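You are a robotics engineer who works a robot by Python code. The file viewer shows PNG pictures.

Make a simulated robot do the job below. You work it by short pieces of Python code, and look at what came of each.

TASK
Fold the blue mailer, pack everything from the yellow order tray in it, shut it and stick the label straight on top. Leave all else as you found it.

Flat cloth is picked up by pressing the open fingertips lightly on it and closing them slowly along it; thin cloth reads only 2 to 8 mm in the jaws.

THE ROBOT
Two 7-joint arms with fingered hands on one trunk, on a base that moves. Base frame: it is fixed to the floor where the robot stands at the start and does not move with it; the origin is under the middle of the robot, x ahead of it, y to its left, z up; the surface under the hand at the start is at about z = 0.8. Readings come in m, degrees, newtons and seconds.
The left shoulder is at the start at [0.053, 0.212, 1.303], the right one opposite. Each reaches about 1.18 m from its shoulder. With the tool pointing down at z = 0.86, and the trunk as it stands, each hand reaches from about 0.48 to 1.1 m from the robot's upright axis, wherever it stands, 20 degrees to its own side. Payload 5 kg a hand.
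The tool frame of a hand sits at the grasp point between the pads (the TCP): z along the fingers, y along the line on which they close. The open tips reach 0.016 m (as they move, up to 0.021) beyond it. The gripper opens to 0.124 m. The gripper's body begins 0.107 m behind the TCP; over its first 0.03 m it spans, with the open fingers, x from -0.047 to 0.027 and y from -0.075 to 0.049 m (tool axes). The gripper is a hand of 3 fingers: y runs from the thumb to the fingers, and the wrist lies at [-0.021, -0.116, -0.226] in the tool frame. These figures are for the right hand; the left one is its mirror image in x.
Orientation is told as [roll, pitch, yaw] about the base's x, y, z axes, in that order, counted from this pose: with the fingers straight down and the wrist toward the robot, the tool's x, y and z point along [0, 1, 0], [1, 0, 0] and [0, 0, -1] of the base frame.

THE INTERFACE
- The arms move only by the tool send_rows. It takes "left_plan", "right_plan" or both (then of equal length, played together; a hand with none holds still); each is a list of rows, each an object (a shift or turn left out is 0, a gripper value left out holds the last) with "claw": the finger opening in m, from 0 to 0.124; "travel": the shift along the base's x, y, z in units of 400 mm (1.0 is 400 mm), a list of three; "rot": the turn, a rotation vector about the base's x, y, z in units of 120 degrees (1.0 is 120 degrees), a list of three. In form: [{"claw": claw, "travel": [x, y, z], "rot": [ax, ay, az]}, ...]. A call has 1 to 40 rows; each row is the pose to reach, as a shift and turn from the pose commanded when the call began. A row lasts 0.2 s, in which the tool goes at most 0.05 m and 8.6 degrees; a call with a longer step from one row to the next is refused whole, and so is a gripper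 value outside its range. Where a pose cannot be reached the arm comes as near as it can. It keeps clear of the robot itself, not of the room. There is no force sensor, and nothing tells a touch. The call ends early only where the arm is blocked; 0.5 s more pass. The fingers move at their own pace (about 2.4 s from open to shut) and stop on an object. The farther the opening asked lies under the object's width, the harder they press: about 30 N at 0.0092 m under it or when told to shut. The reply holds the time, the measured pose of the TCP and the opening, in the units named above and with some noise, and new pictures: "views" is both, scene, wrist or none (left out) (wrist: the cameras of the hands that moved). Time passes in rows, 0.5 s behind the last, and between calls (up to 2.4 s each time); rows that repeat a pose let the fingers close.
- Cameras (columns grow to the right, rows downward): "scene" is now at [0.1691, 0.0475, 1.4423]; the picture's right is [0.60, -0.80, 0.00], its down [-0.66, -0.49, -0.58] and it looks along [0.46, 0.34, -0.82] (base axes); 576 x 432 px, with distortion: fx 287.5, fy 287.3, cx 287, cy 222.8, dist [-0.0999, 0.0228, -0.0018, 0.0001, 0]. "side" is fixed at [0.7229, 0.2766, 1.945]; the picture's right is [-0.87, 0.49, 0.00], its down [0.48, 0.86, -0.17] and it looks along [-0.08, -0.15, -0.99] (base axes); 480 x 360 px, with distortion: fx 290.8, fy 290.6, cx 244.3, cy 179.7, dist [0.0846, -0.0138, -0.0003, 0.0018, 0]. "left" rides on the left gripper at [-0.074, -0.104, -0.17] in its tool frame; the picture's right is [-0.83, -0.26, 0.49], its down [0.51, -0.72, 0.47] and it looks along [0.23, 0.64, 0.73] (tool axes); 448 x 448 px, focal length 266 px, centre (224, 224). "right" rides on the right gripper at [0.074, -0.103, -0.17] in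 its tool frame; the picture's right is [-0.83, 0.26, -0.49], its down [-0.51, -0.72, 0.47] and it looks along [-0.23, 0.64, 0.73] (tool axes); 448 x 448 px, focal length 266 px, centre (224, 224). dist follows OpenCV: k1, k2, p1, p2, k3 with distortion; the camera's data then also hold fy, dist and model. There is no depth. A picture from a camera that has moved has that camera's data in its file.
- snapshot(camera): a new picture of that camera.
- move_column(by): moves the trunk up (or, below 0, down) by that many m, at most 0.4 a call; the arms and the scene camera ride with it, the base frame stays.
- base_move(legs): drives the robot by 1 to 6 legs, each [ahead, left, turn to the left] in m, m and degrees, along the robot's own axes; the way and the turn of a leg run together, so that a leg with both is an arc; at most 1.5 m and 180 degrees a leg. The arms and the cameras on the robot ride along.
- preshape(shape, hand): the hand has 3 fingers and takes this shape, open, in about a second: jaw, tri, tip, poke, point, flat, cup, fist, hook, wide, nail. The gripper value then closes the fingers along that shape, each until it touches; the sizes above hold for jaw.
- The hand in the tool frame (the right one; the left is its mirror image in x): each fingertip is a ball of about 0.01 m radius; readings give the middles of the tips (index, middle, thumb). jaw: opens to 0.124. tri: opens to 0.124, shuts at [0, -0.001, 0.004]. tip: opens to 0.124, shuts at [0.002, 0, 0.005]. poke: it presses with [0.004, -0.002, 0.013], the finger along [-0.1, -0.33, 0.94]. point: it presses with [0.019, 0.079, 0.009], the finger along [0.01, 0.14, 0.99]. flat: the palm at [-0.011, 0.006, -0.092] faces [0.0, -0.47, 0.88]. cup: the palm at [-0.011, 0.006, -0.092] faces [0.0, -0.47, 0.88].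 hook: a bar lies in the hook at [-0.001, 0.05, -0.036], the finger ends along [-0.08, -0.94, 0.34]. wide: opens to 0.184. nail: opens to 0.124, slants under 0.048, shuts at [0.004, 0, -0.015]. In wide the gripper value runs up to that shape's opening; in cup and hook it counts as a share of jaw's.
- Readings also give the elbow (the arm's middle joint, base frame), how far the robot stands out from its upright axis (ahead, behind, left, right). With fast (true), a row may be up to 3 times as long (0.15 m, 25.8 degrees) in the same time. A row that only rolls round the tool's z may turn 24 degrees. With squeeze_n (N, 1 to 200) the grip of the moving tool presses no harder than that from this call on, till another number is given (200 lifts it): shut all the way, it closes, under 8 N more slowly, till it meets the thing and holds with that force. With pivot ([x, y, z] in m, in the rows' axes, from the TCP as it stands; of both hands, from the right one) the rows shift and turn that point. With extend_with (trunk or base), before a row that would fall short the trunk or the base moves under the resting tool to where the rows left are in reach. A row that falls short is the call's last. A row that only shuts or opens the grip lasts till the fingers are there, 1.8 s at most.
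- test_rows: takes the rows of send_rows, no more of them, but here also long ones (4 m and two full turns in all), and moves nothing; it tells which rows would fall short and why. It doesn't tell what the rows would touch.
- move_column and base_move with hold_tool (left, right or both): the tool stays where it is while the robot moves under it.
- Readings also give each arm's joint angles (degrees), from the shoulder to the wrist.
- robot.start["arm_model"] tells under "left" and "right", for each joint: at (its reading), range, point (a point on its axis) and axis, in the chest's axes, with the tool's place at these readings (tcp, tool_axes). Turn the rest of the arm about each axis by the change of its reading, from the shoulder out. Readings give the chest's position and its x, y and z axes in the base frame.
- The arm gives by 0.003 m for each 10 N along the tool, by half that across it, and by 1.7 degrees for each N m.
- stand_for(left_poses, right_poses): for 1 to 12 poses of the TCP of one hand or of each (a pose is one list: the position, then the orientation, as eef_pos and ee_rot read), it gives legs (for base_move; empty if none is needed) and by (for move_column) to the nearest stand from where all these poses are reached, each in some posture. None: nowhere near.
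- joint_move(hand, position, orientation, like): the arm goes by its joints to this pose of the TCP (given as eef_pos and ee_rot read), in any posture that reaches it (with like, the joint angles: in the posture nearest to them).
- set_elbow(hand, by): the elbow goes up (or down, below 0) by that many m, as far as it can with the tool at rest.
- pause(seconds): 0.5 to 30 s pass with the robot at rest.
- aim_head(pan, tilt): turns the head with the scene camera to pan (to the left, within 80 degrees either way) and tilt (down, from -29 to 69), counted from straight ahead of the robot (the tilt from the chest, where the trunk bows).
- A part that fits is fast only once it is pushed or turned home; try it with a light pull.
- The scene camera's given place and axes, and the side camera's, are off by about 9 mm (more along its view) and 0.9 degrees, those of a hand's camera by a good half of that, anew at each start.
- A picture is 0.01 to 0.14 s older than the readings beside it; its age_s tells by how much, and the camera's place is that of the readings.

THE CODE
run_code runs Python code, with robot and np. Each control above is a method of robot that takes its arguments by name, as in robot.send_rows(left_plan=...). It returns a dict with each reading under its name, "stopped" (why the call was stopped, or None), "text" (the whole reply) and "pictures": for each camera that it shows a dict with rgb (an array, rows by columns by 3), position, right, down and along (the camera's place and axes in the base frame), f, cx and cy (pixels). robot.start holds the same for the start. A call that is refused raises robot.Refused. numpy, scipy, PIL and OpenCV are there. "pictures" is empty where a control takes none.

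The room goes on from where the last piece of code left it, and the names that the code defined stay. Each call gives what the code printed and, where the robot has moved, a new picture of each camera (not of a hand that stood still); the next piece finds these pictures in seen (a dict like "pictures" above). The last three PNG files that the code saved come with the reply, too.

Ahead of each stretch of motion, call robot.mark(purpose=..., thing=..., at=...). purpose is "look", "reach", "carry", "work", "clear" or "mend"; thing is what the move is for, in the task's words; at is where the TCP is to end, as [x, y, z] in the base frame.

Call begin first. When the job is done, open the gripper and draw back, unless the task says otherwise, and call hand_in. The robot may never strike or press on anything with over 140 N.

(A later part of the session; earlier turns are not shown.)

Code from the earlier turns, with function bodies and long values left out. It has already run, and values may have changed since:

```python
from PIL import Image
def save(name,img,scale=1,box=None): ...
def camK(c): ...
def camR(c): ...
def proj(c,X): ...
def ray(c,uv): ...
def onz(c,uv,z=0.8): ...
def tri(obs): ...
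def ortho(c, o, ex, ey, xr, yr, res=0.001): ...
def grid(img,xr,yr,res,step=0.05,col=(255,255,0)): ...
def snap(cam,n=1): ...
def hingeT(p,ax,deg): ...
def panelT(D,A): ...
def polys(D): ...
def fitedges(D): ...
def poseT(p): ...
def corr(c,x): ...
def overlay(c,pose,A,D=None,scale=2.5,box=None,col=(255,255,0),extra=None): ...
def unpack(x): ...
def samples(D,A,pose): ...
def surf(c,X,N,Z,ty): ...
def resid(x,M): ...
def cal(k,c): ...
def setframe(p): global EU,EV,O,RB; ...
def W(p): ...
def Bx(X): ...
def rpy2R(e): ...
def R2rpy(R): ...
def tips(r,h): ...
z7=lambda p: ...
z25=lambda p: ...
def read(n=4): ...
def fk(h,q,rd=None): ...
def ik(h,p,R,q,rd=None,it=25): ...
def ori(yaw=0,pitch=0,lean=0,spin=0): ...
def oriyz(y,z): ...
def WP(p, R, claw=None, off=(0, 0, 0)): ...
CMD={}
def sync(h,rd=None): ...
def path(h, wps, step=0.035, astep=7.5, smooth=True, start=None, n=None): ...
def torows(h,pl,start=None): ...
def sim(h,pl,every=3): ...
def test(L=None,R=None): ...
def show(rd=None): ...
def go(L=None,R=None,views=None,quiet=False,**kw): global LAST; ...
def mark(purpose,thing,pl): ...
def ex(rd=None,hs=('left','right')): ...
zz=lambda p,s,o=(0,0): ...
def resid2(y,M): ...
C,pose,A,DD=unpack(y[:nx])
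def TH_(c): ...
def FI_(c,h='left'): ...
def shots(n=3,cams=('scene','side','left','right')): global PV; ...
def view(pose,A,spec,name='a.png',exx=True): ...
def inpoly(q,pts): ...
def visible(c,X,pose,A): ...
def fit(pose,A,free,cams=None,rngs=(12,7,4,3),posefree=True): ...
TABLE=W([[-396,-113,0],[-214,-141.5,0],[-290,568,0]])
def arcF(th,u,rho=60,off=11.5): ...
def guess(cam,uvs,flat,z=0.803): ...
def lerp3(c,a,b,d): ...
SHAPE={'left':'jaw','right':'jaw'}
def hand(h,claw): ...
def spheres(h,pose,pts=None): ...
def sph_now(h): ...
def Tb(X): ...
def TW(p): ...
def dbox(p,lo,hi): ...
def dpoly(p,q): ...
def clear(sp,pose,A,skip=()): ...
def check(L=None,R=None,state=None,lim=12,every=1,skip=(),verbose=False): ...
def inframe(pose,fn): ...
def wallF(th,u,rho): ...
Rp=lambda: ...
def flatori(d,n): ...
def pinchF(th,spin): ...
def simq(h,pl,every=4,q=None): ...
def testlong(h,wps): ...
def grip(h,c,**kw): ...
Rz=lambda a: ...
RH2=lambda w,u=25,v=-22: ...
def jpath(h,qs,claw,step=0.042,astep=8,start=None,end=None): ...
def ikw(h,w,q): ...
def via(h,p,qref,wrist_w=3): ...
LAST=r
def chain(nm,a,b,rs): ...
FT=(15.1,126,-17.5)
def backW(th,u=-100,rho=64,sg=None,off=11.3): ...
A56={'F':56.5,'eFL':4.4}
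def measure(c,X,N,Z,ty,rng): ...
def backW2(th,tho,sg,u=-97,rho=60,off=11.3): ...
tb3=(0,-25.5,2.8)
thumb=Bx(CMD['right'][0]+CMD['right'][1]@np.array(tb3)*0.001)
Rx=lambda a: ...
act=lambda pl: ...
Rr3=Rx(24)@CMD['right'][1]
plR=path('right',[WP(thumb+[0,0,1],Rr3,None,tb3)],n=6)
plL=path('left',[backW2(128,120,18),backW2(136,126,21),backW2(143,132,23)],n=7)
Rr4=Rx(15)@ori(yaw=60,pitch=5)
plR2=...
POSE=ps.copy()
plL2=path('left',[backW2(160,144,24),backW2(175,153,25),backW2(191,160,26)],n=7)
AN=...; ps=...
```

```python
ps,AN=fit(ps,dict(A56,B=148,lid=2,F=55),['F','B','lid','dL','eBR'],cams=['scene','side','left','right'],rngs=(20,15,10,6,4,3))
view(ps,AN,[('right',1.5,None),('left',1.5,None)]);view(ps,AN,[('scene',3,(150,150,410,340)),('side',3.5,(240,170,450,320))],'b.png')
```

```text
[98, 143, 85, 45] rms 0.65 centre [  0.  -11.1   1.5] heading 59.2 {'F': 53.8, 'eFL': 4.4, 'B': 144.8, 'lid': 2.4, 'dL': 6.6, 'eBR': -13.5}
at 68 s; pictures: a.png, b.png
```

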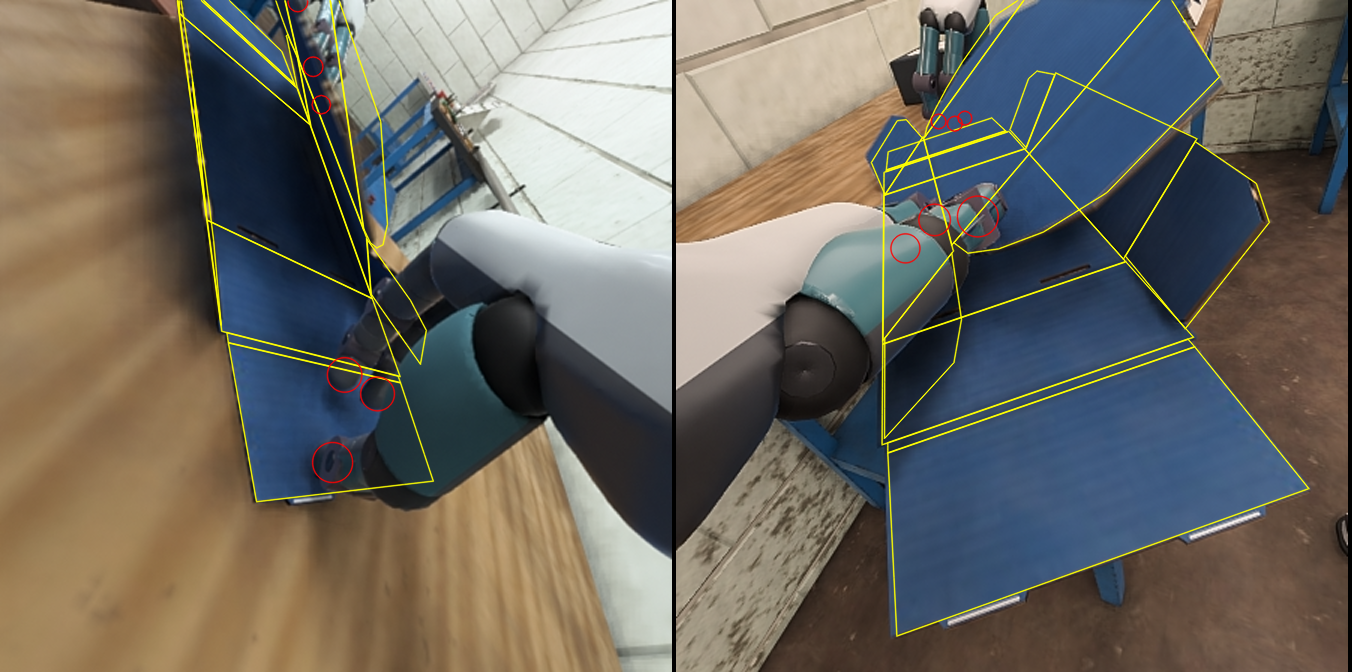

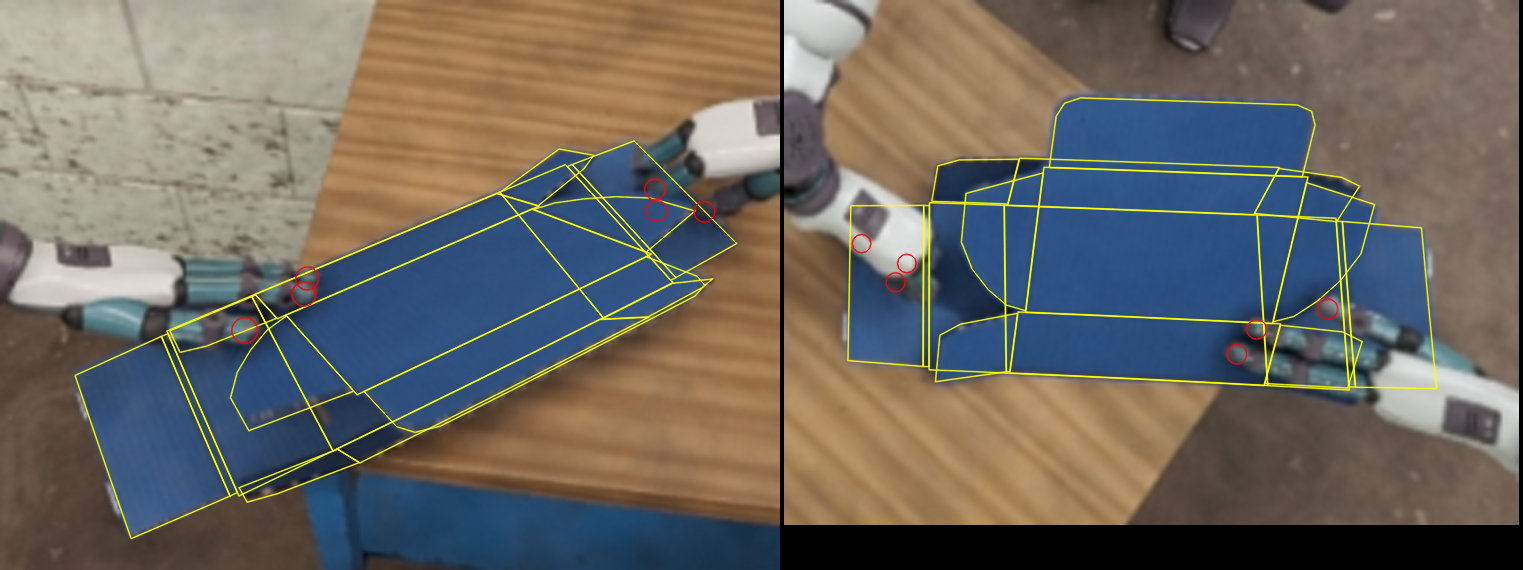

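```python
POSE=ps.copy();setframe(POSE)
plL=path('left',[backW2(160,146,24),backW2(130,125,20),backW2(100,100,16),backW2(75,80,14),backW2(55,65,14)],step=0.014)
check(plL[3:],None,lambda i:(POSE,dict(A56,B=max(68,np.interp(i,[0,len(plL)-4],[140,55])))),lim=3,skip=('tip','dip','mid','pip'));t=test(L=plL)
mark('clear','back wall of the blue mailer',plL)
r=go(L=plL)
shots()
ps,AN=fit(POSE,dict(A56,B=66,lid=2),['F','B','lid','dL','eBR','eBL'],cams=['scene','side','left','right'],rngs=(25,15,10,6,4,3))
view(ps,AN,[('scene',3,(130,110,410,340)),('left',1.5,None)]);print(LAST['left_fingertips'])
```

```text
every row is in reach
left fingertips at the last pose, as now bent (base frame): [[0.444, 0.706, 0.868], [0.451, 0.688, 0.842], [0.415, 0.76, 0.894]]
t 73.6 stopped None chest [-297. -513.  510.]
l tcp [-213.9   92.7   80.1] err [ 1.1 -0.7  2.4] 0.2deg grip 0.0 tips [[-107.6, 147.3, 72.3], [-92.3, 136.0, 42.7], [-159.3, 179.9, 95.2]] el [-537. -136.  107.] q [  43.   23.  -10.   57.  128. -105.   11.]
r tcp [265.4 -30.3  25. ] err [ 0.2 -3.1  6.9] 0.3deg grip 0.0309 tips [[240.0, -22.9, 24.0], [252.3, -3.6, 29.4], [287.1, -41.8, 15.5]] el [ 265. -559.  193.] q [ 49.  42. -26.  85.  92. -71. -81.]
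[154, 151, 77, 91] rms 0.60 centre [ -2.7 -14.    1.5] heading 61.5 {'F': 55.2, 'eFL': 4.4, 'B': 82.3, 'lid': -27.1, 'dL': 6.2, 'eBR': -19.4, 'eBL': -18.7}
[[-0.0162, 0.1159, -0.0256], [0.0154, 0.1313, -0.0242], [-0.0508, 0.0704, -0.0572]]
at 74 s; pictures: scene, left, side, a.png
```

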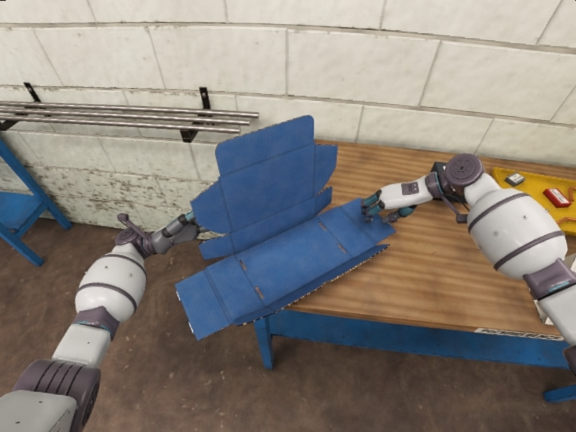

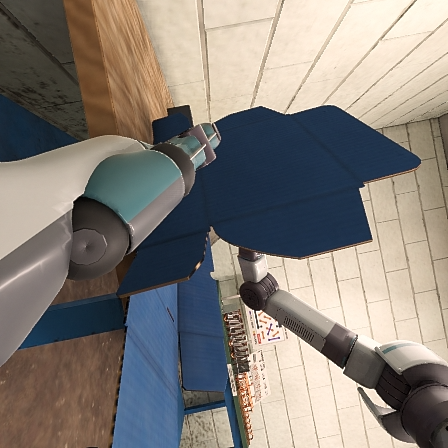

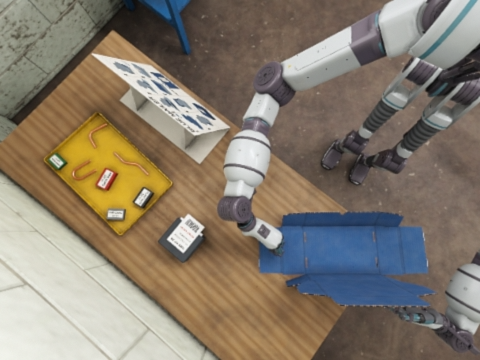

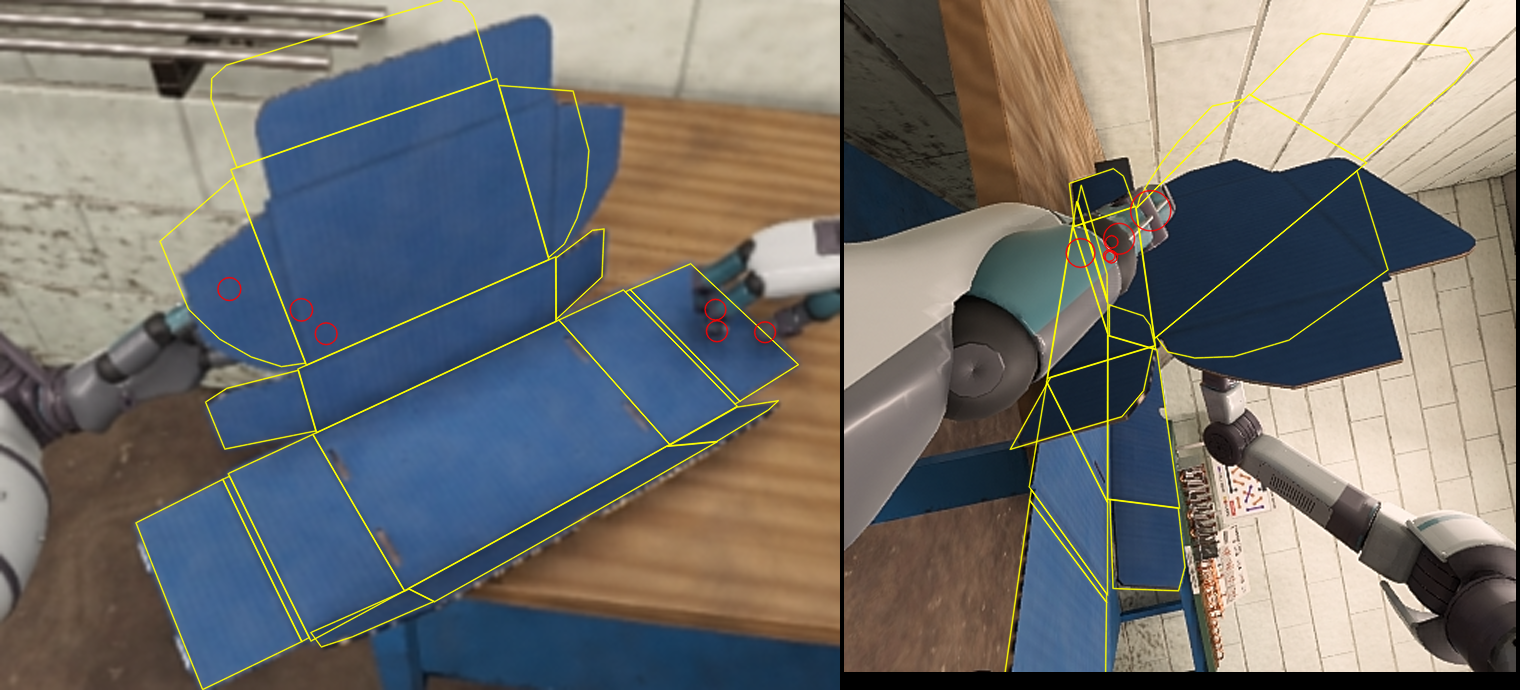

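```python
ps,AN=fit(ps,dict(AN,lid=0,dL=0),['F','B','lid','dL','dR','eBR','eBL','tuck'],cams=['scene','side','left','right'],rngs=(15,10,6,4,3))
view(ps,AN,[('scene',3,(130,110,410,340)),('right',1.5,None)])
Image.fromarray(np.hstack([overlay(PV['left'],None,{},scale=5,box=(100,200,250,350)),overlay(PV['right'],None,{},scale=5,box=(170,100,320,250))])).save('b.png')
```

```text
[244, 196, 148, 128] rms 0.63 centre [ -3.2 -13.7   1.5] heading 61.4 {'F': 55.0, 'eFL': 4.4, 'B': 83.4, 'lid': 2.0, 'dL': 0.8, 'eBR': -19.8, 'eBL': -18.9, 'dR': -2.1, 'tuck': -2.0}
at 74 s; pictures: a.png, b.png
```

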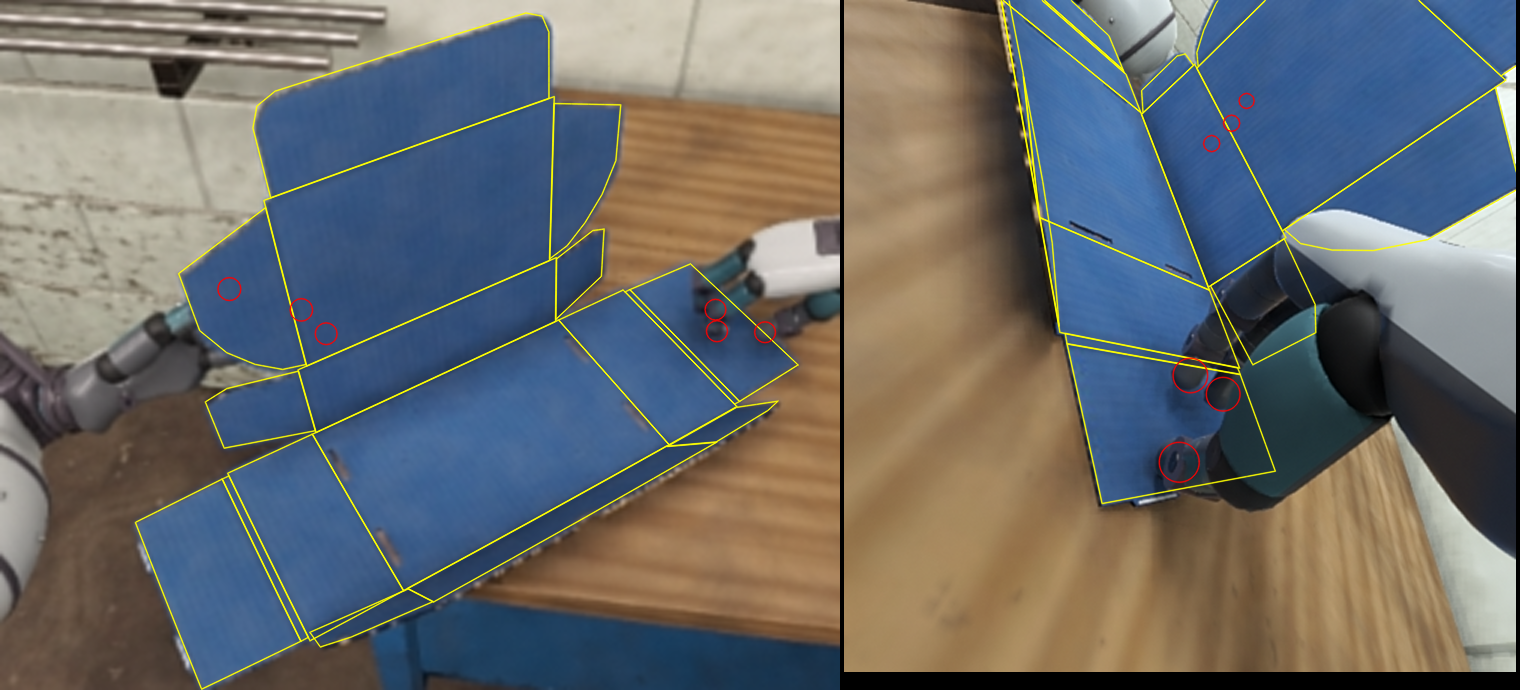

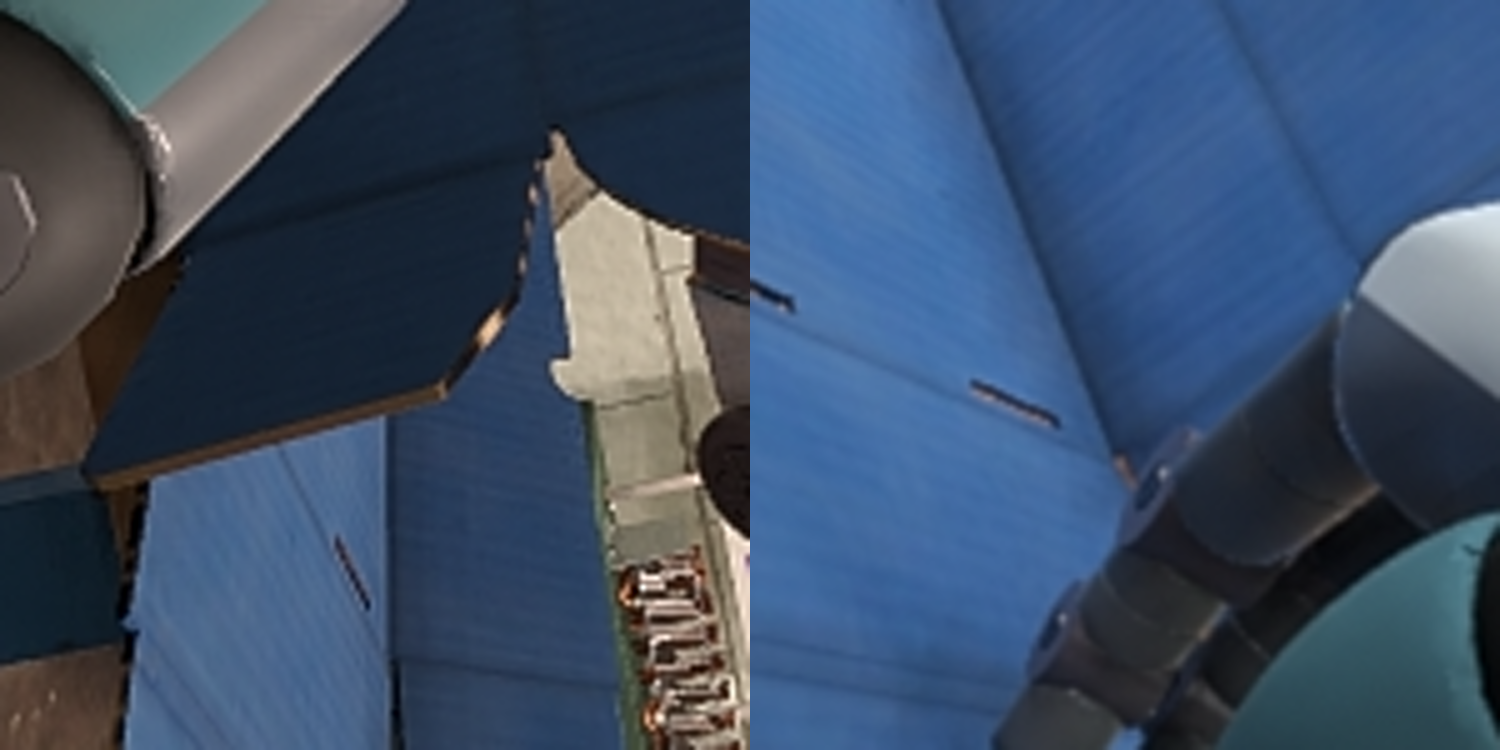

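```python
POSE=ps.copy();setframe(POSE);print(Tb(POSE[:3]),Bx(TABLE))
AN={'F':55,'eFL':4.4,'B':83.4,'lid':1,'eBL':-19,'eBR':-19.5}
def earpt(e,s=-1,t=1,rho=62,w=27,wall=83,off=11.3):
    e=np.radians(e);C_=np.array([s*DD['aw'],t*(DD['b']+w/np.tan(np.radians(wall)))])
    td=np.array([s*np.cos(e),-t*np.sin(e)]);od=np.array([s*np.sin(e),t*np.cos(e)])
    return np.r_[C_+rho*td+off*od,w]
def earW(e):
    yw=np.radians(np.interp(e,[-25,40,100,156],[-28,-18,5,22]));sl=np.interp(e,[-25,40,100],[0.15,0.3,0.42])
    d=np.array([np.cos(yw),np.sin(yw),-sl]);n=np.array([np.sin(yw),-np.cos(yw),-0.25])
    return WP(earpt(e),flatori(d,n),CMD['left'][2],FT)
RH3=lambda w:WP((55,28,w),Rx(14)@ori(yaw=85,pitch=-2),0.03)
plR=path('right',[(CMD['right'][0]+[0,0,0.02],CMD['right'][1],None,0.015),WP((150,5,42),Rx(14)@ori(yaw=75),0.03),RH3(30),RH3(11)+(0.007,)])
plL=path('left',[WP((-150,150,38),flatori((1,-0.35,-0.05),(-0.35,-1,0.1)),None,FT),earW(-32)],step=0.02)
print(len(plR),len(plL));check(plL,plR,(POSE,AN),lim=10,skip=('tip',),verbose=5)
es=np.r_[np.arange(-20,156,11),156]
plE=[earW(e) for e in es]
print('--');check(plE,[RH3(20)],lambda i:(POSE,dict(AN,eBL=es[i])),lim=7,skip=('mdtip',),verbose=5)
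t=test(L=plL+plE,R=plR)
```

```text
[127.6 137.    1.5] [[-185.6  -24.8    0. ]
 [ -43.3 -141.8    0. ]
 [ 251.6  508.     0. ]]
11 7
0  l q[  43   25  -10   58  126 -107    8] el[-241 -289  111] r q[ 50  42 -26  85  92 -71 -80] el[ 673 -136  197]
5  l q[  45   32  -14   63  112 -113  -15] el[-293 -291  145] r q[ 57  35 -39  93  83 -79 -79] el[611 -89 191]
6  l:ixdip-eBL 10
7  l:ixdip-eBL 10
8  l:ixdip-eBL 10
9  l:ixdip-eBL 10
10  l q[  46   33  -15   64  109 -113  -20] el[-298 -290  149] r q[ 58  30 -44  93  78 -80 -80] el[576 -81 178] l:ixdip-eBL 10 r:ixdip-base 3
--
0  l q[  43   34  -14   67  110 -112  -19] el[-303 -310  145] r q[ 58  31 -44  94  79 -80 -79] el[577 -78 181] l:ixtip-eBL -10
1  l:ixtip-eBL -9
2  l:ixtip-eBL -7
3  l:ixtip-eBL -6
4  l:ixtip-eBL -4
5  l q[ 28  38  -8  90 109 -98  -5] el[-318 -413  131] r q[ 58  31 -44  94  79 -80 -79] el[577 -78 181] l:ixtip-eBL -3
6  l:ixtip-eBL -2
7  l:ixtip-eBL -1
8  l:ixtip-eBL 0
9  l:ixtip-eBL 1
10  l q[ 14  36  -4 111  97 -76  15] el[-294 -504  114] r q[ 58  31 -44  94  79 -80 -79] el[577 -78 181] l:ixtip-eBL 2
11  l:ixtip-eBL 3
12  l:ixtip-eBL 4
13  l:ixtip-eBL 6
14  l:ixtip-eBL 7
15  l q[ 12  30  -7 119  78 -61  33] el[-243 -518   84] r q[ 58  31 -44  94  79 -80 -79] el[577 -78 181]
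16  l q[ 12  28  -7 120  75 -59  36] el[-232 -516   78] r q[ 58  31 -44  94  79 -80 -79] el[577 -78 181]
every row is in reach
left fingertips at the last pose, as now bent (base frame): [[0.408, 0.592, 0.861], [0.412, 0.604, 0.829], [0.371, 0.595, 0.915]]
right fingertips at the last pose, as now bent (base frame): [[0.489, 0.517, 0.806], [0.502, 0.537, 0.812], [0.536, 0.495, 0.809]]
at 74 s; pictures: scene, side
```

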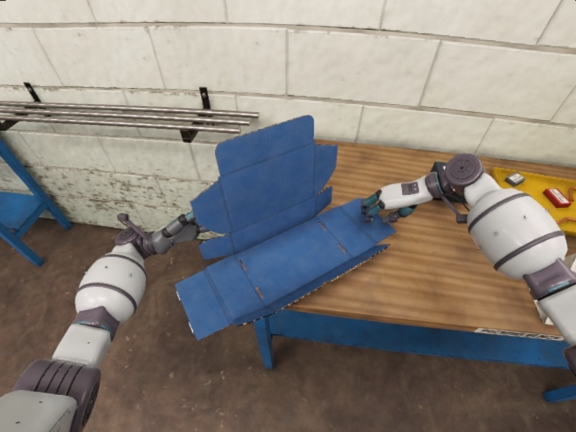

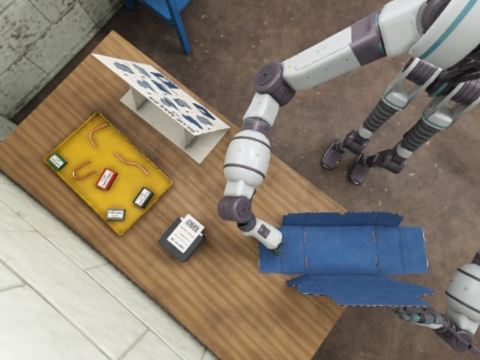

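```python
def earW(e):
    yw=np.radians(np.interp(e,[-25,40,100,156],[-22,-16,5,22]));sl=np.interp(e,[-25,40,100],[0.12,0.28,0.42])
    d=np.array([np.cos(yw),np.sin(yw),-sl]);n=np.array([np.sin(yw),-np.cos(yw),np.interp(e,[-25,60,156],[0.15,0,-0.3])])
    return WP(earpt(e),flatori(d,n),CMD['left'][2],FT)
plL=path('left',[WP((-150,150,38),flatori((1,-0.3,-0.05),(-0.3,-1,0.2)),None,FT),earW(-34)],n=len(plR))
plE=[earW(e) for e in es]
check(plL+plE[:8],plR[:-2]+[RH3(20)],lambda i:(POSE,dict(AN,eBL=np.r_[[-19]*len(plL),es][i])),lim=3,skip=('mdtip',))
t=test(L=plL+plE,R=plR)
if 'every row' in t['text']:
    mark('work','rear left ear of the blue mailer',plE)
    r=go(L=plL+plE[:8],R=plR)
    shots()
    ps,AN=fit(POSE,dict(AN,eBL=55),['F','B','lid','eBR','eBL'],cams=['scene','side','left','right'],rngs=(15,10,6,4,3))
    view(ps,AN,[('scene',3,(130,110,410,340)),('left',1.5,None)]);print(LAST['left_fingertips'])
```

```text
11  l:ixtip-eBL 1
12  l:ixtip-eBL 2
13  l:ixtip-eBL 2
14  l:ixtip-eBL 2
15  l:ixtip-eBL 2
16  l:ixtip-eBL 2
17  l:ixtip-eBL 2
18  l:ixtip-eBL 2
every row is in reach
left fingertips at the last pose, as now bent (base frame): [[0.408, 0.591, 0.861], [0.412, 0.604, 0.829], [0.371, 0.592, 0.915]]
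right fingertips at the last pose, as now bent (base frame): [[0.489, 0.517, 0.806], [0.502, 0.537, 0.812], [0.536, 0.495, 0.809]]
t 77.9 stopped None chest [-312. -488.  510.]
l tcp [-279.8  -13.7   73.6] err [-1.7 -0.5  0.5] 0.4deg grip 0.0 tips [[-175.5, 54.1, 60.5], [-171.9, 53.7, 25.6], [-218.6, 60.4, 111.6]] el [-758. -160.  163.] q [ 22.  45. -13.  98. 118. -80.   8.]
r tcp [54.5 26.4 21.2] err [-0.5 -1.6 10.2] 0.9deg grip 0.0302 tips [[29.9, 21.1, 14.2], [30.9, 45.0, 20.6], [79.8, 24.7, 18.4]] el [ 209. -451.  177.] q [ 58.  30. -43.  94.  79. -81. -80.]
[237, 157, 114, 110] rms 0.63 centre [ 0.4 -0.7  1.5] heading 61.8 {'F': 55.2, 'eFL': 4.4, 'B': 84.9, 'lid': 3.7, 'eBL': 53.5, 'eBR': -17.6}
[[-0.0156, 0.1198, -0.0321], [0.0165, 0.1325, -0.0256], [-0.0508, 0.0688, -0.0579]]
at 78 s; pictures: scene, right, left, side, a.png
```

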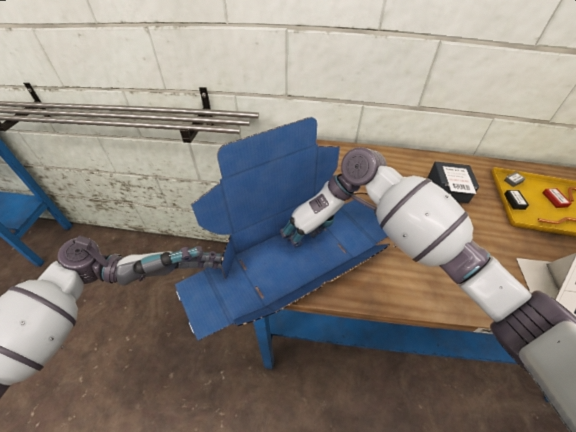

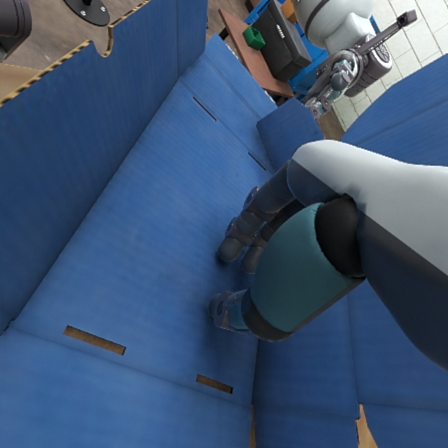

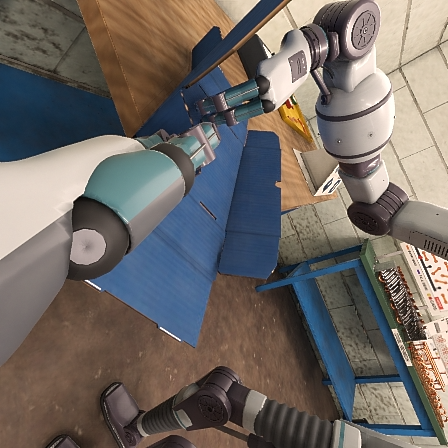

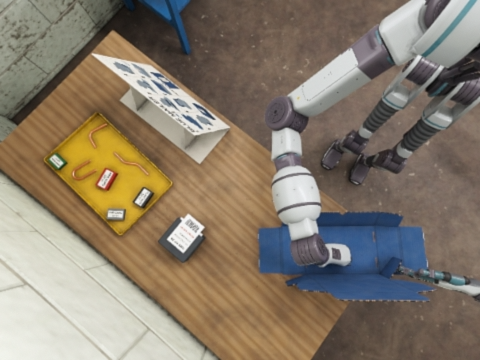

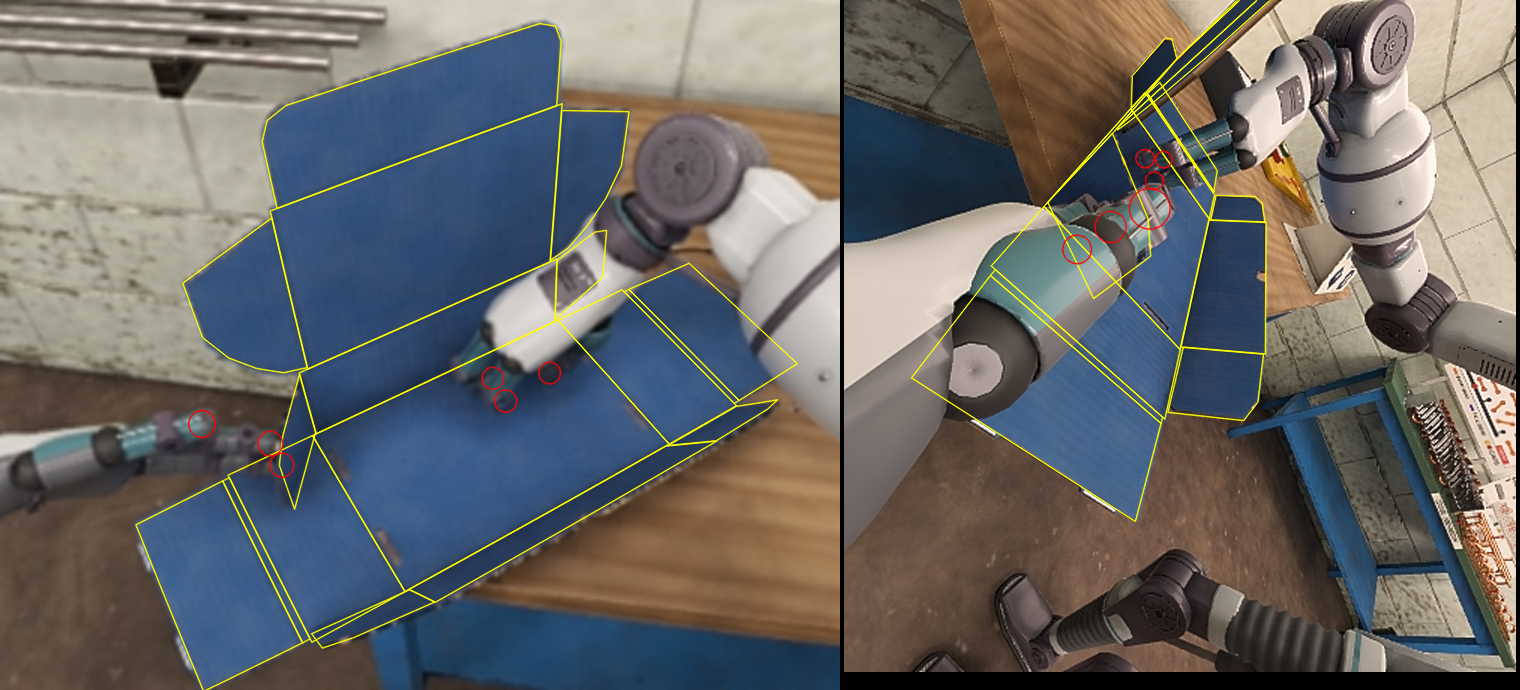

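```python
FT=(16,130,-23)
plE=[earW(e) for e in np.linspace(68,150,8)]
mark('work','rear left ear of the blue mailer',plE)
r=go(L=plE)
shots()
ps,AN=fit(POSE,dict(AN,eBL=143),['B','lid','eBL'],cams=['scene','side','left','right'],rngs=(15,10,6,4,3))
view(ps,AN,[('scene',3,(130,110,410,340)),('right',1.5,None)]);print(LAST['left_fingertips'])
```

```text
t 80.1 stopped None chest [-312. -488.  510.]
l tcp [-145.2  -63.2   61.9] err [-0.2 -0.7 -0.8] 0.1deg grip 0.1188 tips [[-79.8, 41.1, 59.9], [-80.2, 44.5, 26.1], [-114.0, 20.7, 113.5]] el [-753. -213.  135.] q [ 15.  42. -18. 120.  80. -47.  37.]
r tcp [55.6 26.8 22. ] err [ 0.6 -1.2 11. ] 0.8deg grip 0.0299 tips [[30.9, 21.4, 15.0], [31.9, 45.4, 21.4], [80.9, 25.1, 19.3]] el [ 209. -451.  177.] q [ 58.  30. -43.  94.  79. -81. -80.]
[227, 198, 158, 109] rms 0.64 centre [ 1.2 -0.9  1.5] heading 61.9 {'F': 55.2, 'eFL': 4.4, 'B': 76.8, 'lid': 3.5, 'eBL': 143.0, 'eBR': -17.6}
[[-0.0157, 0.1184, -0.03], [0.0149, 0.1285, -0.0195], [-0.0508, 0.0688, -0.0579]]
at 80 s; pictures: scene, left, side, a.png
```

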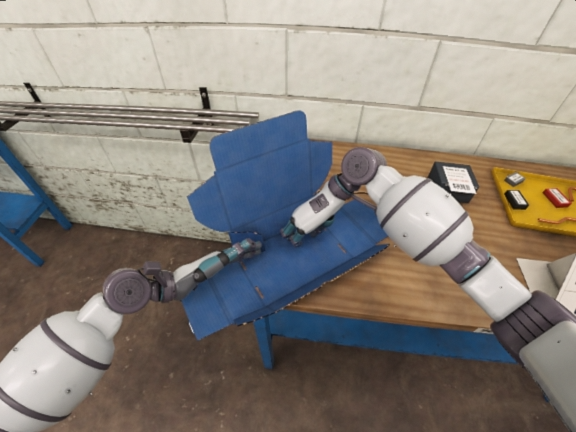

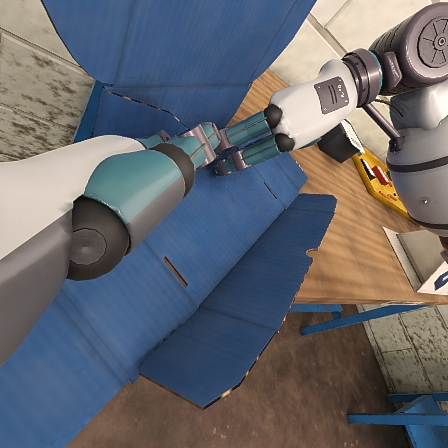

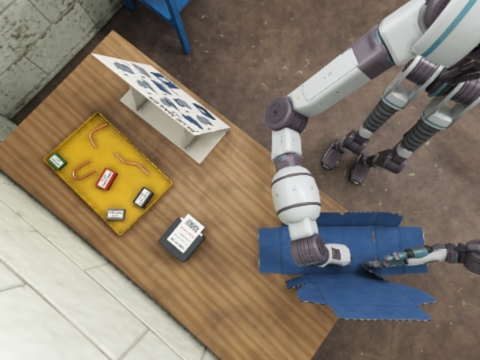

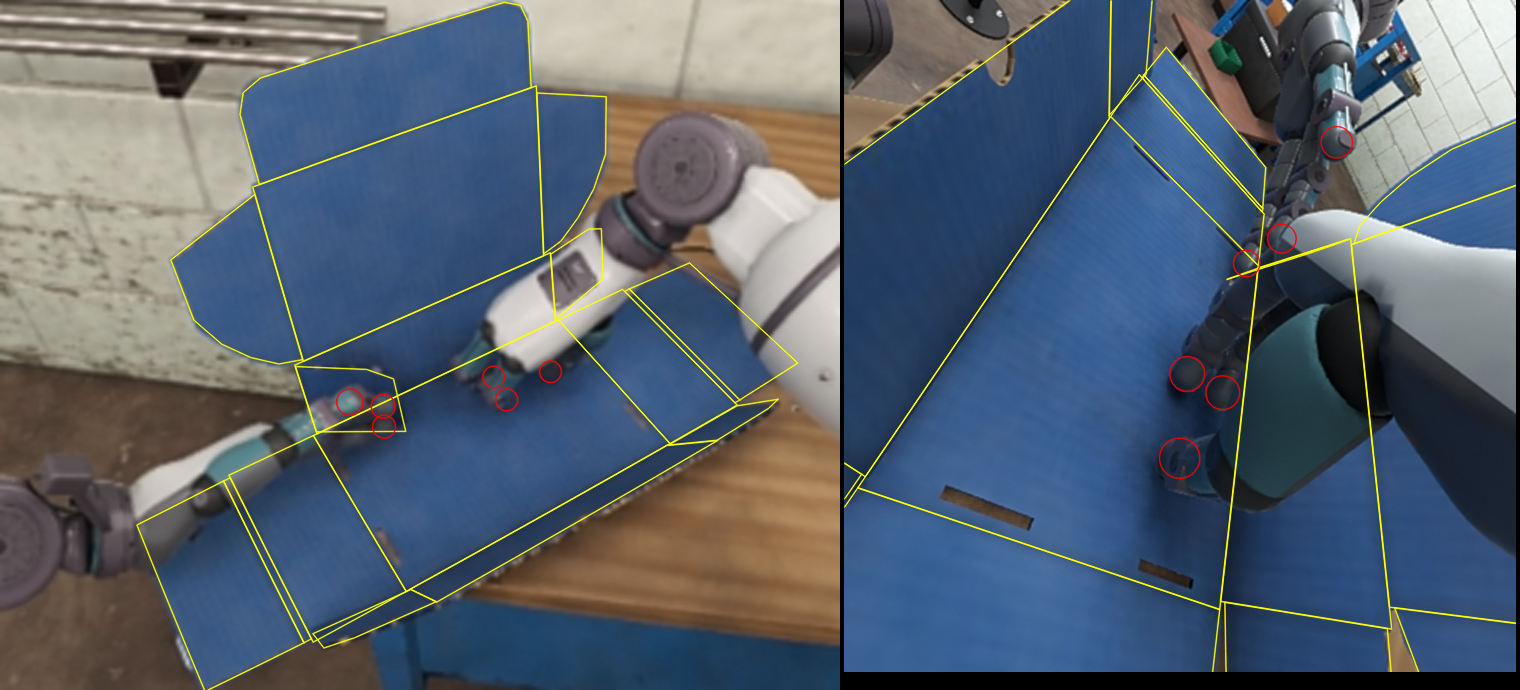

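```python
Rl=ori(yaw=-45,pitch=58);tb=TH_(0.124)
wE=WP((-115,-185,60),Rl,CMD['left'][2],tb)
plL=path('left',[earW(125)+(0.02,),earW(100)+(0.02,),WP(earpt(78,w=34),earW(100)[1],None,FT)+(0.02,),WP((-175,0,85),flatori((1,0.35,-0.2),(0.35,-0.8,-0.7)),None,FT),WP((-150,-160,105),ori(yaw=-52,pitch=55),None,tb),wE],step=0.03)
print(len(plL));check(plL,[RH3(21)],lambda i:(POSE,dict(AN,B=82,eBL=max(83,130-i*15))),lim=12,skip=('mdtip','ixtip'),verbose=4)
SHAPE['left']='jaw';check([(wE[0],wE[1],0.124)],[RH3(21)],(POSE,dict(AN,B=82,eBL=83)),lim=25);SHAPE['left']='flat'
t=test(L=plL)
```

```text
21
0  l q[ 14  44 -17 119  88 -49  32] el[-333 -508  148] r q[ 58  30 -43  94  78 -81 -79] el[575 -79 178]
2  l:mddip-eBL 11
3  l:ixdip-eBL 7
4  l q[ 12  49 -11 115 107 -59  19] el[-363 -521  180] r q[ 58  30 -43  94  78 -81 -79] el[575 -79 178]
8  l q[ -5  48  -3 128  91 -42   5] el[-352 -613  201] r q[ 58  30 -43  94  78 -81 -79] el[575 -79 178]
12  l q[-12  36  -2 141  53 -33   9] el[-267 -675  161] r q[ 58  30 -43  94  78 -81 -79] el[575 -79 178]
14  l IKERR 0.011 q[-12.  25.  -6. 144.  39. -31.   2.]
15  l IKERR 0.018 q[-12.  19.  -8. 144.  34. -29.  -6.]
16  l IKERR 0.020 q[-13.  12. -10. 144.  30. -26. -14.] r q[ 58  30 -43  94  78 -81 -79] el[575 -79 178]
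17  l IKERR 0.014 q[-15.   7. -14. 144.  26. -22. -22.]
20  l q[-21  -3 -23 136  15  -2 -32] el[  71 -733  124] r q[ 58  30 -43  94  78 -81 -79] el[575 -79 178]
left hand would fall short: row 15, 16, 17, 18, 19, 20, 21 (row 15: joint 4 at its end (1 is at the shoulder); short by 0.022 m and 7.0 degrees; another posture of the arm reaches the last pose; with extend_with the robot looks for a place from which the rows are in reach)
left fingertips at the last pose, as now bent (base frame): [[0.337, 0.41, 1.04], [0.339, 0.443, 1.047], [0.299, 0.362, 1.013]]
at 80 s; pictures: scene, side
```

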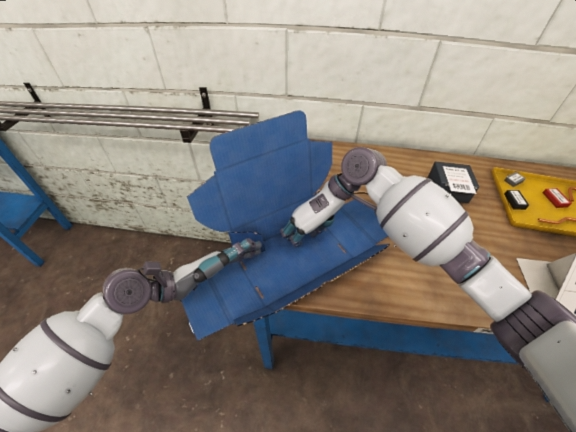

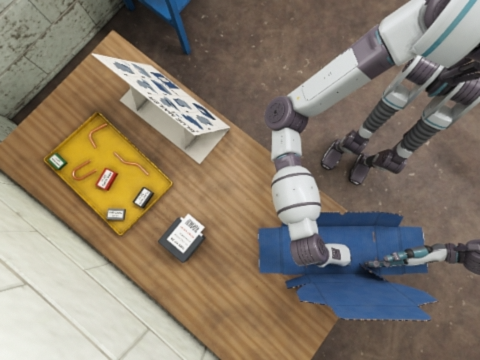

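```python
Rl=ori(yaw=-56,pitch=66)
wE=WP((-105,-172,50),Rl,CMD['left'][2],tb)
plL=path('left',[earW(125)+(0.02,),earW(100)+(0.02,),WP(earpt(78,w=34),earW(100)[1],None,FT)+(0.02,),WP((-150,-10,150),flatori((1,0.25,0.2),(0.3,-0.7,-0.7)),None,FT),WP((-150,-160,92),ori(yaw=-62,pitch=72),None,tb),wE],step=0.03)
print(len(plL));check(plL,[RH3(21)],lambda i:(POSE,dict(AN,B=82,eBL=max(83,130-i*15))),lim=12,skip=('mdtip','ixtip'),verbose=4)
SHAPE['left']='jaw';thF=np.array([45,57,70,82,94,105,116,127,138,146]);plF=[WP(arcF(a,-62,64),Rl,0.124,tb) for a in thF]
print('--');check([(wE[0],wE[1],0.124)]+plF,[RH3(21)],lambda i:(POSE,dict(AN,B=82,eBL=83,F=np.r_[55,55,thF[1:]][i],eFL=-10 if i>8 else 4)),lim=14,skip=('thtip',),verbose=5);SHAPE['left']='flat'
t=test(L=plL+plF)
```

```text
23
0  l q[ 14  44 -17 119  88 -49  32] el[-333 -508  148] r q[ 58  30 -43  94  78 -81 -79] el[575 -79 178]
2  l:mddip-eBL 11
3  l:ixdip-eBL 8
4  l q[ 12  49 -11 115 107 -59  19] el[-363 -521  180] r q[ 58  30 -43  94  78 -81 -79] el[575 -79 178]
8  l q[  1  42  -2 121 105 -51  -7] el[-315 -586  153] r q[ 58  30 -43  94  78 -81 -79] el[575 -79 178]
12  l q[ -8  29   3 127 104 -45 -37] el[-220 -653  118] r q[ 58  30 -43  94  78 -81 -79] el[575 -79 178]
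16  l q[-15  13   2 137  97 -34 -63] el[ -88 -713  107] r q[ 58  30 -43  94  78 -81 -79] el[575 -79 178]
20  l q[ -20   -8   -4  136  106  -36 -108] el[ 100 -721  123] r q[ 58  30 -43  94  78 -81 -79] el[575 -79 178]
22  l q[ -20  -14   -9  131   99  -30 -112] el[ 145 -709  131] r q[ 58  30 -43  94  78 -81 -79] el[575 -79 178]
--
0  l q[-13  11 -24 131  -9   7   5] el[ -54 -698   93] r q[ 58  30 -43  94  78 -81 -79] el[575 -79 178]
1  l:thip-F 11
2  l:thip-F 1
3  l:thip-F 5
4  l:thip-F 8
5  l q[ -1  11 -23 127  -7   0   8] el[ -70 -605   52] r q[ 58  30 -43  94  78 -81 -79] el[575 -79 178] l:thip-F 10
6  l:thip-F 12
7  l:thip-F 13
8  l:thip-F 14
9  l:thip-F 14
10  l q[  4  14 -21 122  -4   1  11] el[-100 -567   45] r q[ 58  30 -43  94  78 -81 -79] el[575 -79 178] l:thip-F 13
left hand would fall short: row 23 (row 23: the arm would meet the robot's body; short by 0.023 m and 2.0 degrees; another posture of the arm reaches the last pose; with extend_with the robot looks for a place from which the rows are in reach)
left fingertips at the last pose, as now bent (base frame): [[0.427, 0.495, 1.035], [0.435, 0.527, 1.044], [0.385, 0.456, 1.001]]
at 80 s; pictures: scene, side
```

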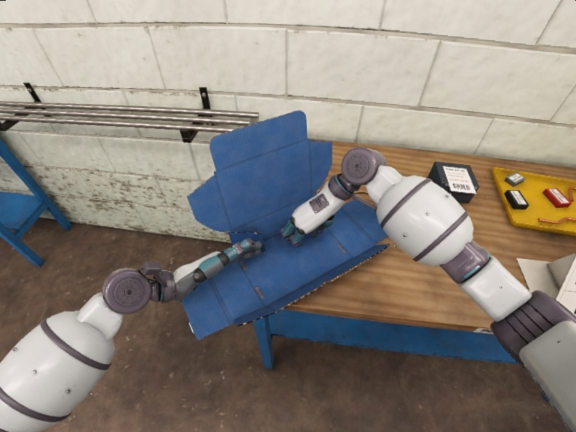

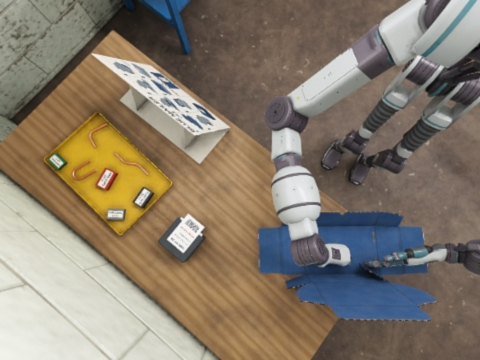

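```python
Rl=Rx(14)@ori(yaw=-78,pitch=42);tb=TH_(0.05)
wE=WP((-100,-168,62),Rl,CMD['left'][2],tb)
plL=path('left',[earW(125)+(0.02,),earW(100)+(0.02,),WP(earpt(78,w=34),earW(100)[1],None,FT)+(0.02,),WP((-150,-40,125),Rx(-10)@ori(yaw=-88,pitch=50),None,TH_(0.05)),WP((-115,-150,105),Rl,None,tb),wE],step=0.03)
print(len(plL));check(plL,[RH3(21)],lambda i:(POSE,dict(AN,B=82,eBL=max(83,130-i*15))),lim=12,skip=('mdtip','ixtip'),verbose=4)
SHAPE['left']='jaw';thF=np.array([45,57,70,82,94,105,116,127,138,146]);plF=[WP(arcF(a,-92,64),Rl,0.05,tb) for a in thF]
print('--');check([(wE[0],wE[1],0.124)]+plF,[RH3(21)],lambda i:(POSE,dict(AN,B=82,eBL=83,F=np.r_[55,55,thF[1:]][i],eFL=-10 if i>8 else 4)),lim=14,skip=('thtip',),verbose=5);SHAPE['left']='flat'
t=test(L=plL+plF)
```

```text
22
0  l q[ 14  44 -17 119  88 -49  32] el[-333 -508  148] r q[ 58  30 -43  94  78 -81 -79] el[575 -79 178]
2  l:mddip-eBL 12
3  l:ixdip-eBL 10
4  l q[ 12  49 -11 115 107 -59  19] el[-364 -522  181] r q[ 58  30 -43  94  78 -81 -79] el[575 -79 178]
8  l q[ 10  45  -7 122  98 -51   2] el[-344 -532  163] r q[ 58  30 -43  94  78 -81 -79] el[575 -79 178]
12  l q[ 13  39  -7 126  90 -43 -18] el[-305 -516  126] r q[ 58  30 -43  94  78 -81 -79] el[575 -79 178]
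16  l q[  9  33  -9 131  83 -35 -43] el[-262 -538  101] r q[ 58  30 -43  94  78 -81 -79] el[575 -79 178]
20  l q[ -4  18 -20 141  38 -33 -42] el[-127 -629   72] r q[ 58  30 -43  94  78 -81 -79] el[575 -79 178]
21  l q[ -4  18 -22 137  39 -29 -45] el[-127 -635   74] r q[ 58  30 -43  94  78 -81 -79] el[575 -79 178]
--
0  l q[  4  33 -35 137   9 -21  -6] el[-243 -576   99] r q[ 58  30 -43  94  78 -81 -79] el[575 -79 178]
1  l:thip-F 7 l:thprox-eFL 9
2  l:thip-F -4 l:thprox-eFL 1
3  l:thip-F -1 l:thprox-eFL 5
4  l:thip-F 2 l:thip-eFL 9
5  l q[ 14  38 -34 133  16 -20  -4] el[-285 -514  111] r q[ 58  30 -43  94  78 -81 -79] el[575 -79 178] l:thip-F 4 l:thip-eFL 11
6  l:thip-F 6 l:thip-eFL 12
7  l:thip-F 8 l:thip-eFL 13
8  l:thip-F 9
9  l:thip-F 10
10  l q[ 19  41 -35 126  21 -15  -3] el[-314 -481  129] r q[ 58  30 -43  94  78 -81 -79] el[575 -79 178] l:thip-F 10
every row is in reach
left fingertips at the last pose, as now bent (base frame): [[0.421, 0.452, 0.972], [0.442, 0.476, 0.983], [0.36, 0.438, 0.949]]
at 80 s; pictures: scene, side
```

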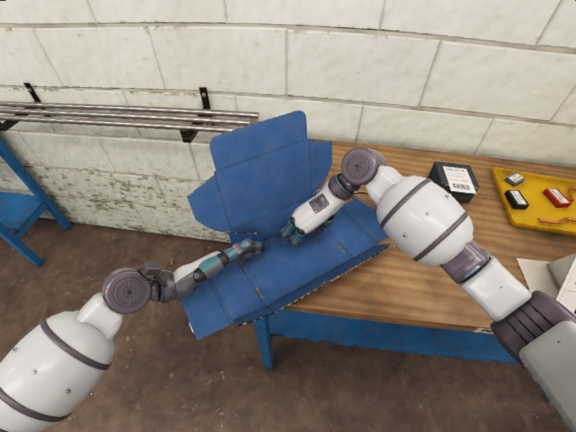

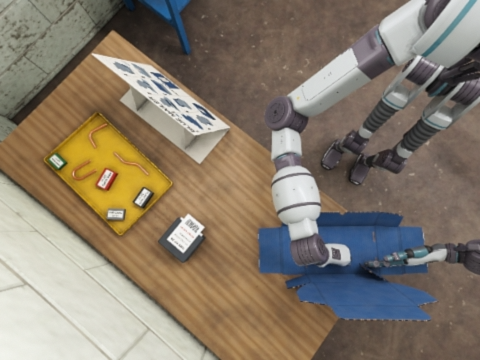

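```python
plL=path('left',[earW(125)+(0.02,),earW(100)+(0.02,),WP(earpt(78,w=34),earW(100)[1],None,FT)+(0.02,),WP((-150,-50,130),Rx(-10)@ori(yaw=-88,pitch=50),None,TH_(0.05))],step=0.03)
mark('clear','rear left ear of the blue mailer',plL)
r=go(L=plL,quiet=True)
r=robot.preshape(shape='jaw',hand='left');LAST=r;SHAPE['left']='jaw';CMD['left']=CMD['left'][:2]+(0.124,);show()
shots()
ps,AN=fit(POSE,dict(AN,eBL=85,B=83),['B','lid','eBL'],cams=['scene','side','left','right'],rngs=(25,15,10,6,4,3))
view(ps,AN,[('left',1.5,None),('right',1.5,None)])
```

```text
t 85.2 stopped None chest [-312. -488.  510.]
l tcp [-128.9  -44.6  159.1] err [ 0.2 -0.3  0.9] 0.3deg grip 0.1199 tips [[-80.2, -42.2, 212.8], [-77.9, -18.2, 208.7], [-166.5, -63.7, 108.7]] el [-722. -274.   89.] q [ 10.  32.  -7. 129.  89. -39. -43.]
r tcp [55.9 26.7 21.7] err [ 0.9 -1.3 10.7] 0.8deg grip 0.0307 tips [[30.6, 22.3, 14.7], [32.2, 45.3, 21.1], [81.1, 25.0, 19.0]] el [ 209. -451.  177.] q [ 58.  30. -43.  94.  79. -81. -80.]
[218, 203, 116, 111] rms 0.63 centre [ 1.2 -0.8  1.5] heading 61.8 {'F': 55.2, 'eFL': 4.4, 'B': 77.9, 'lid': 1.9, 'eBL': 75.7, 'eBR': -17.6}
at 85 s; pictures: scene, left, side, a.png
```

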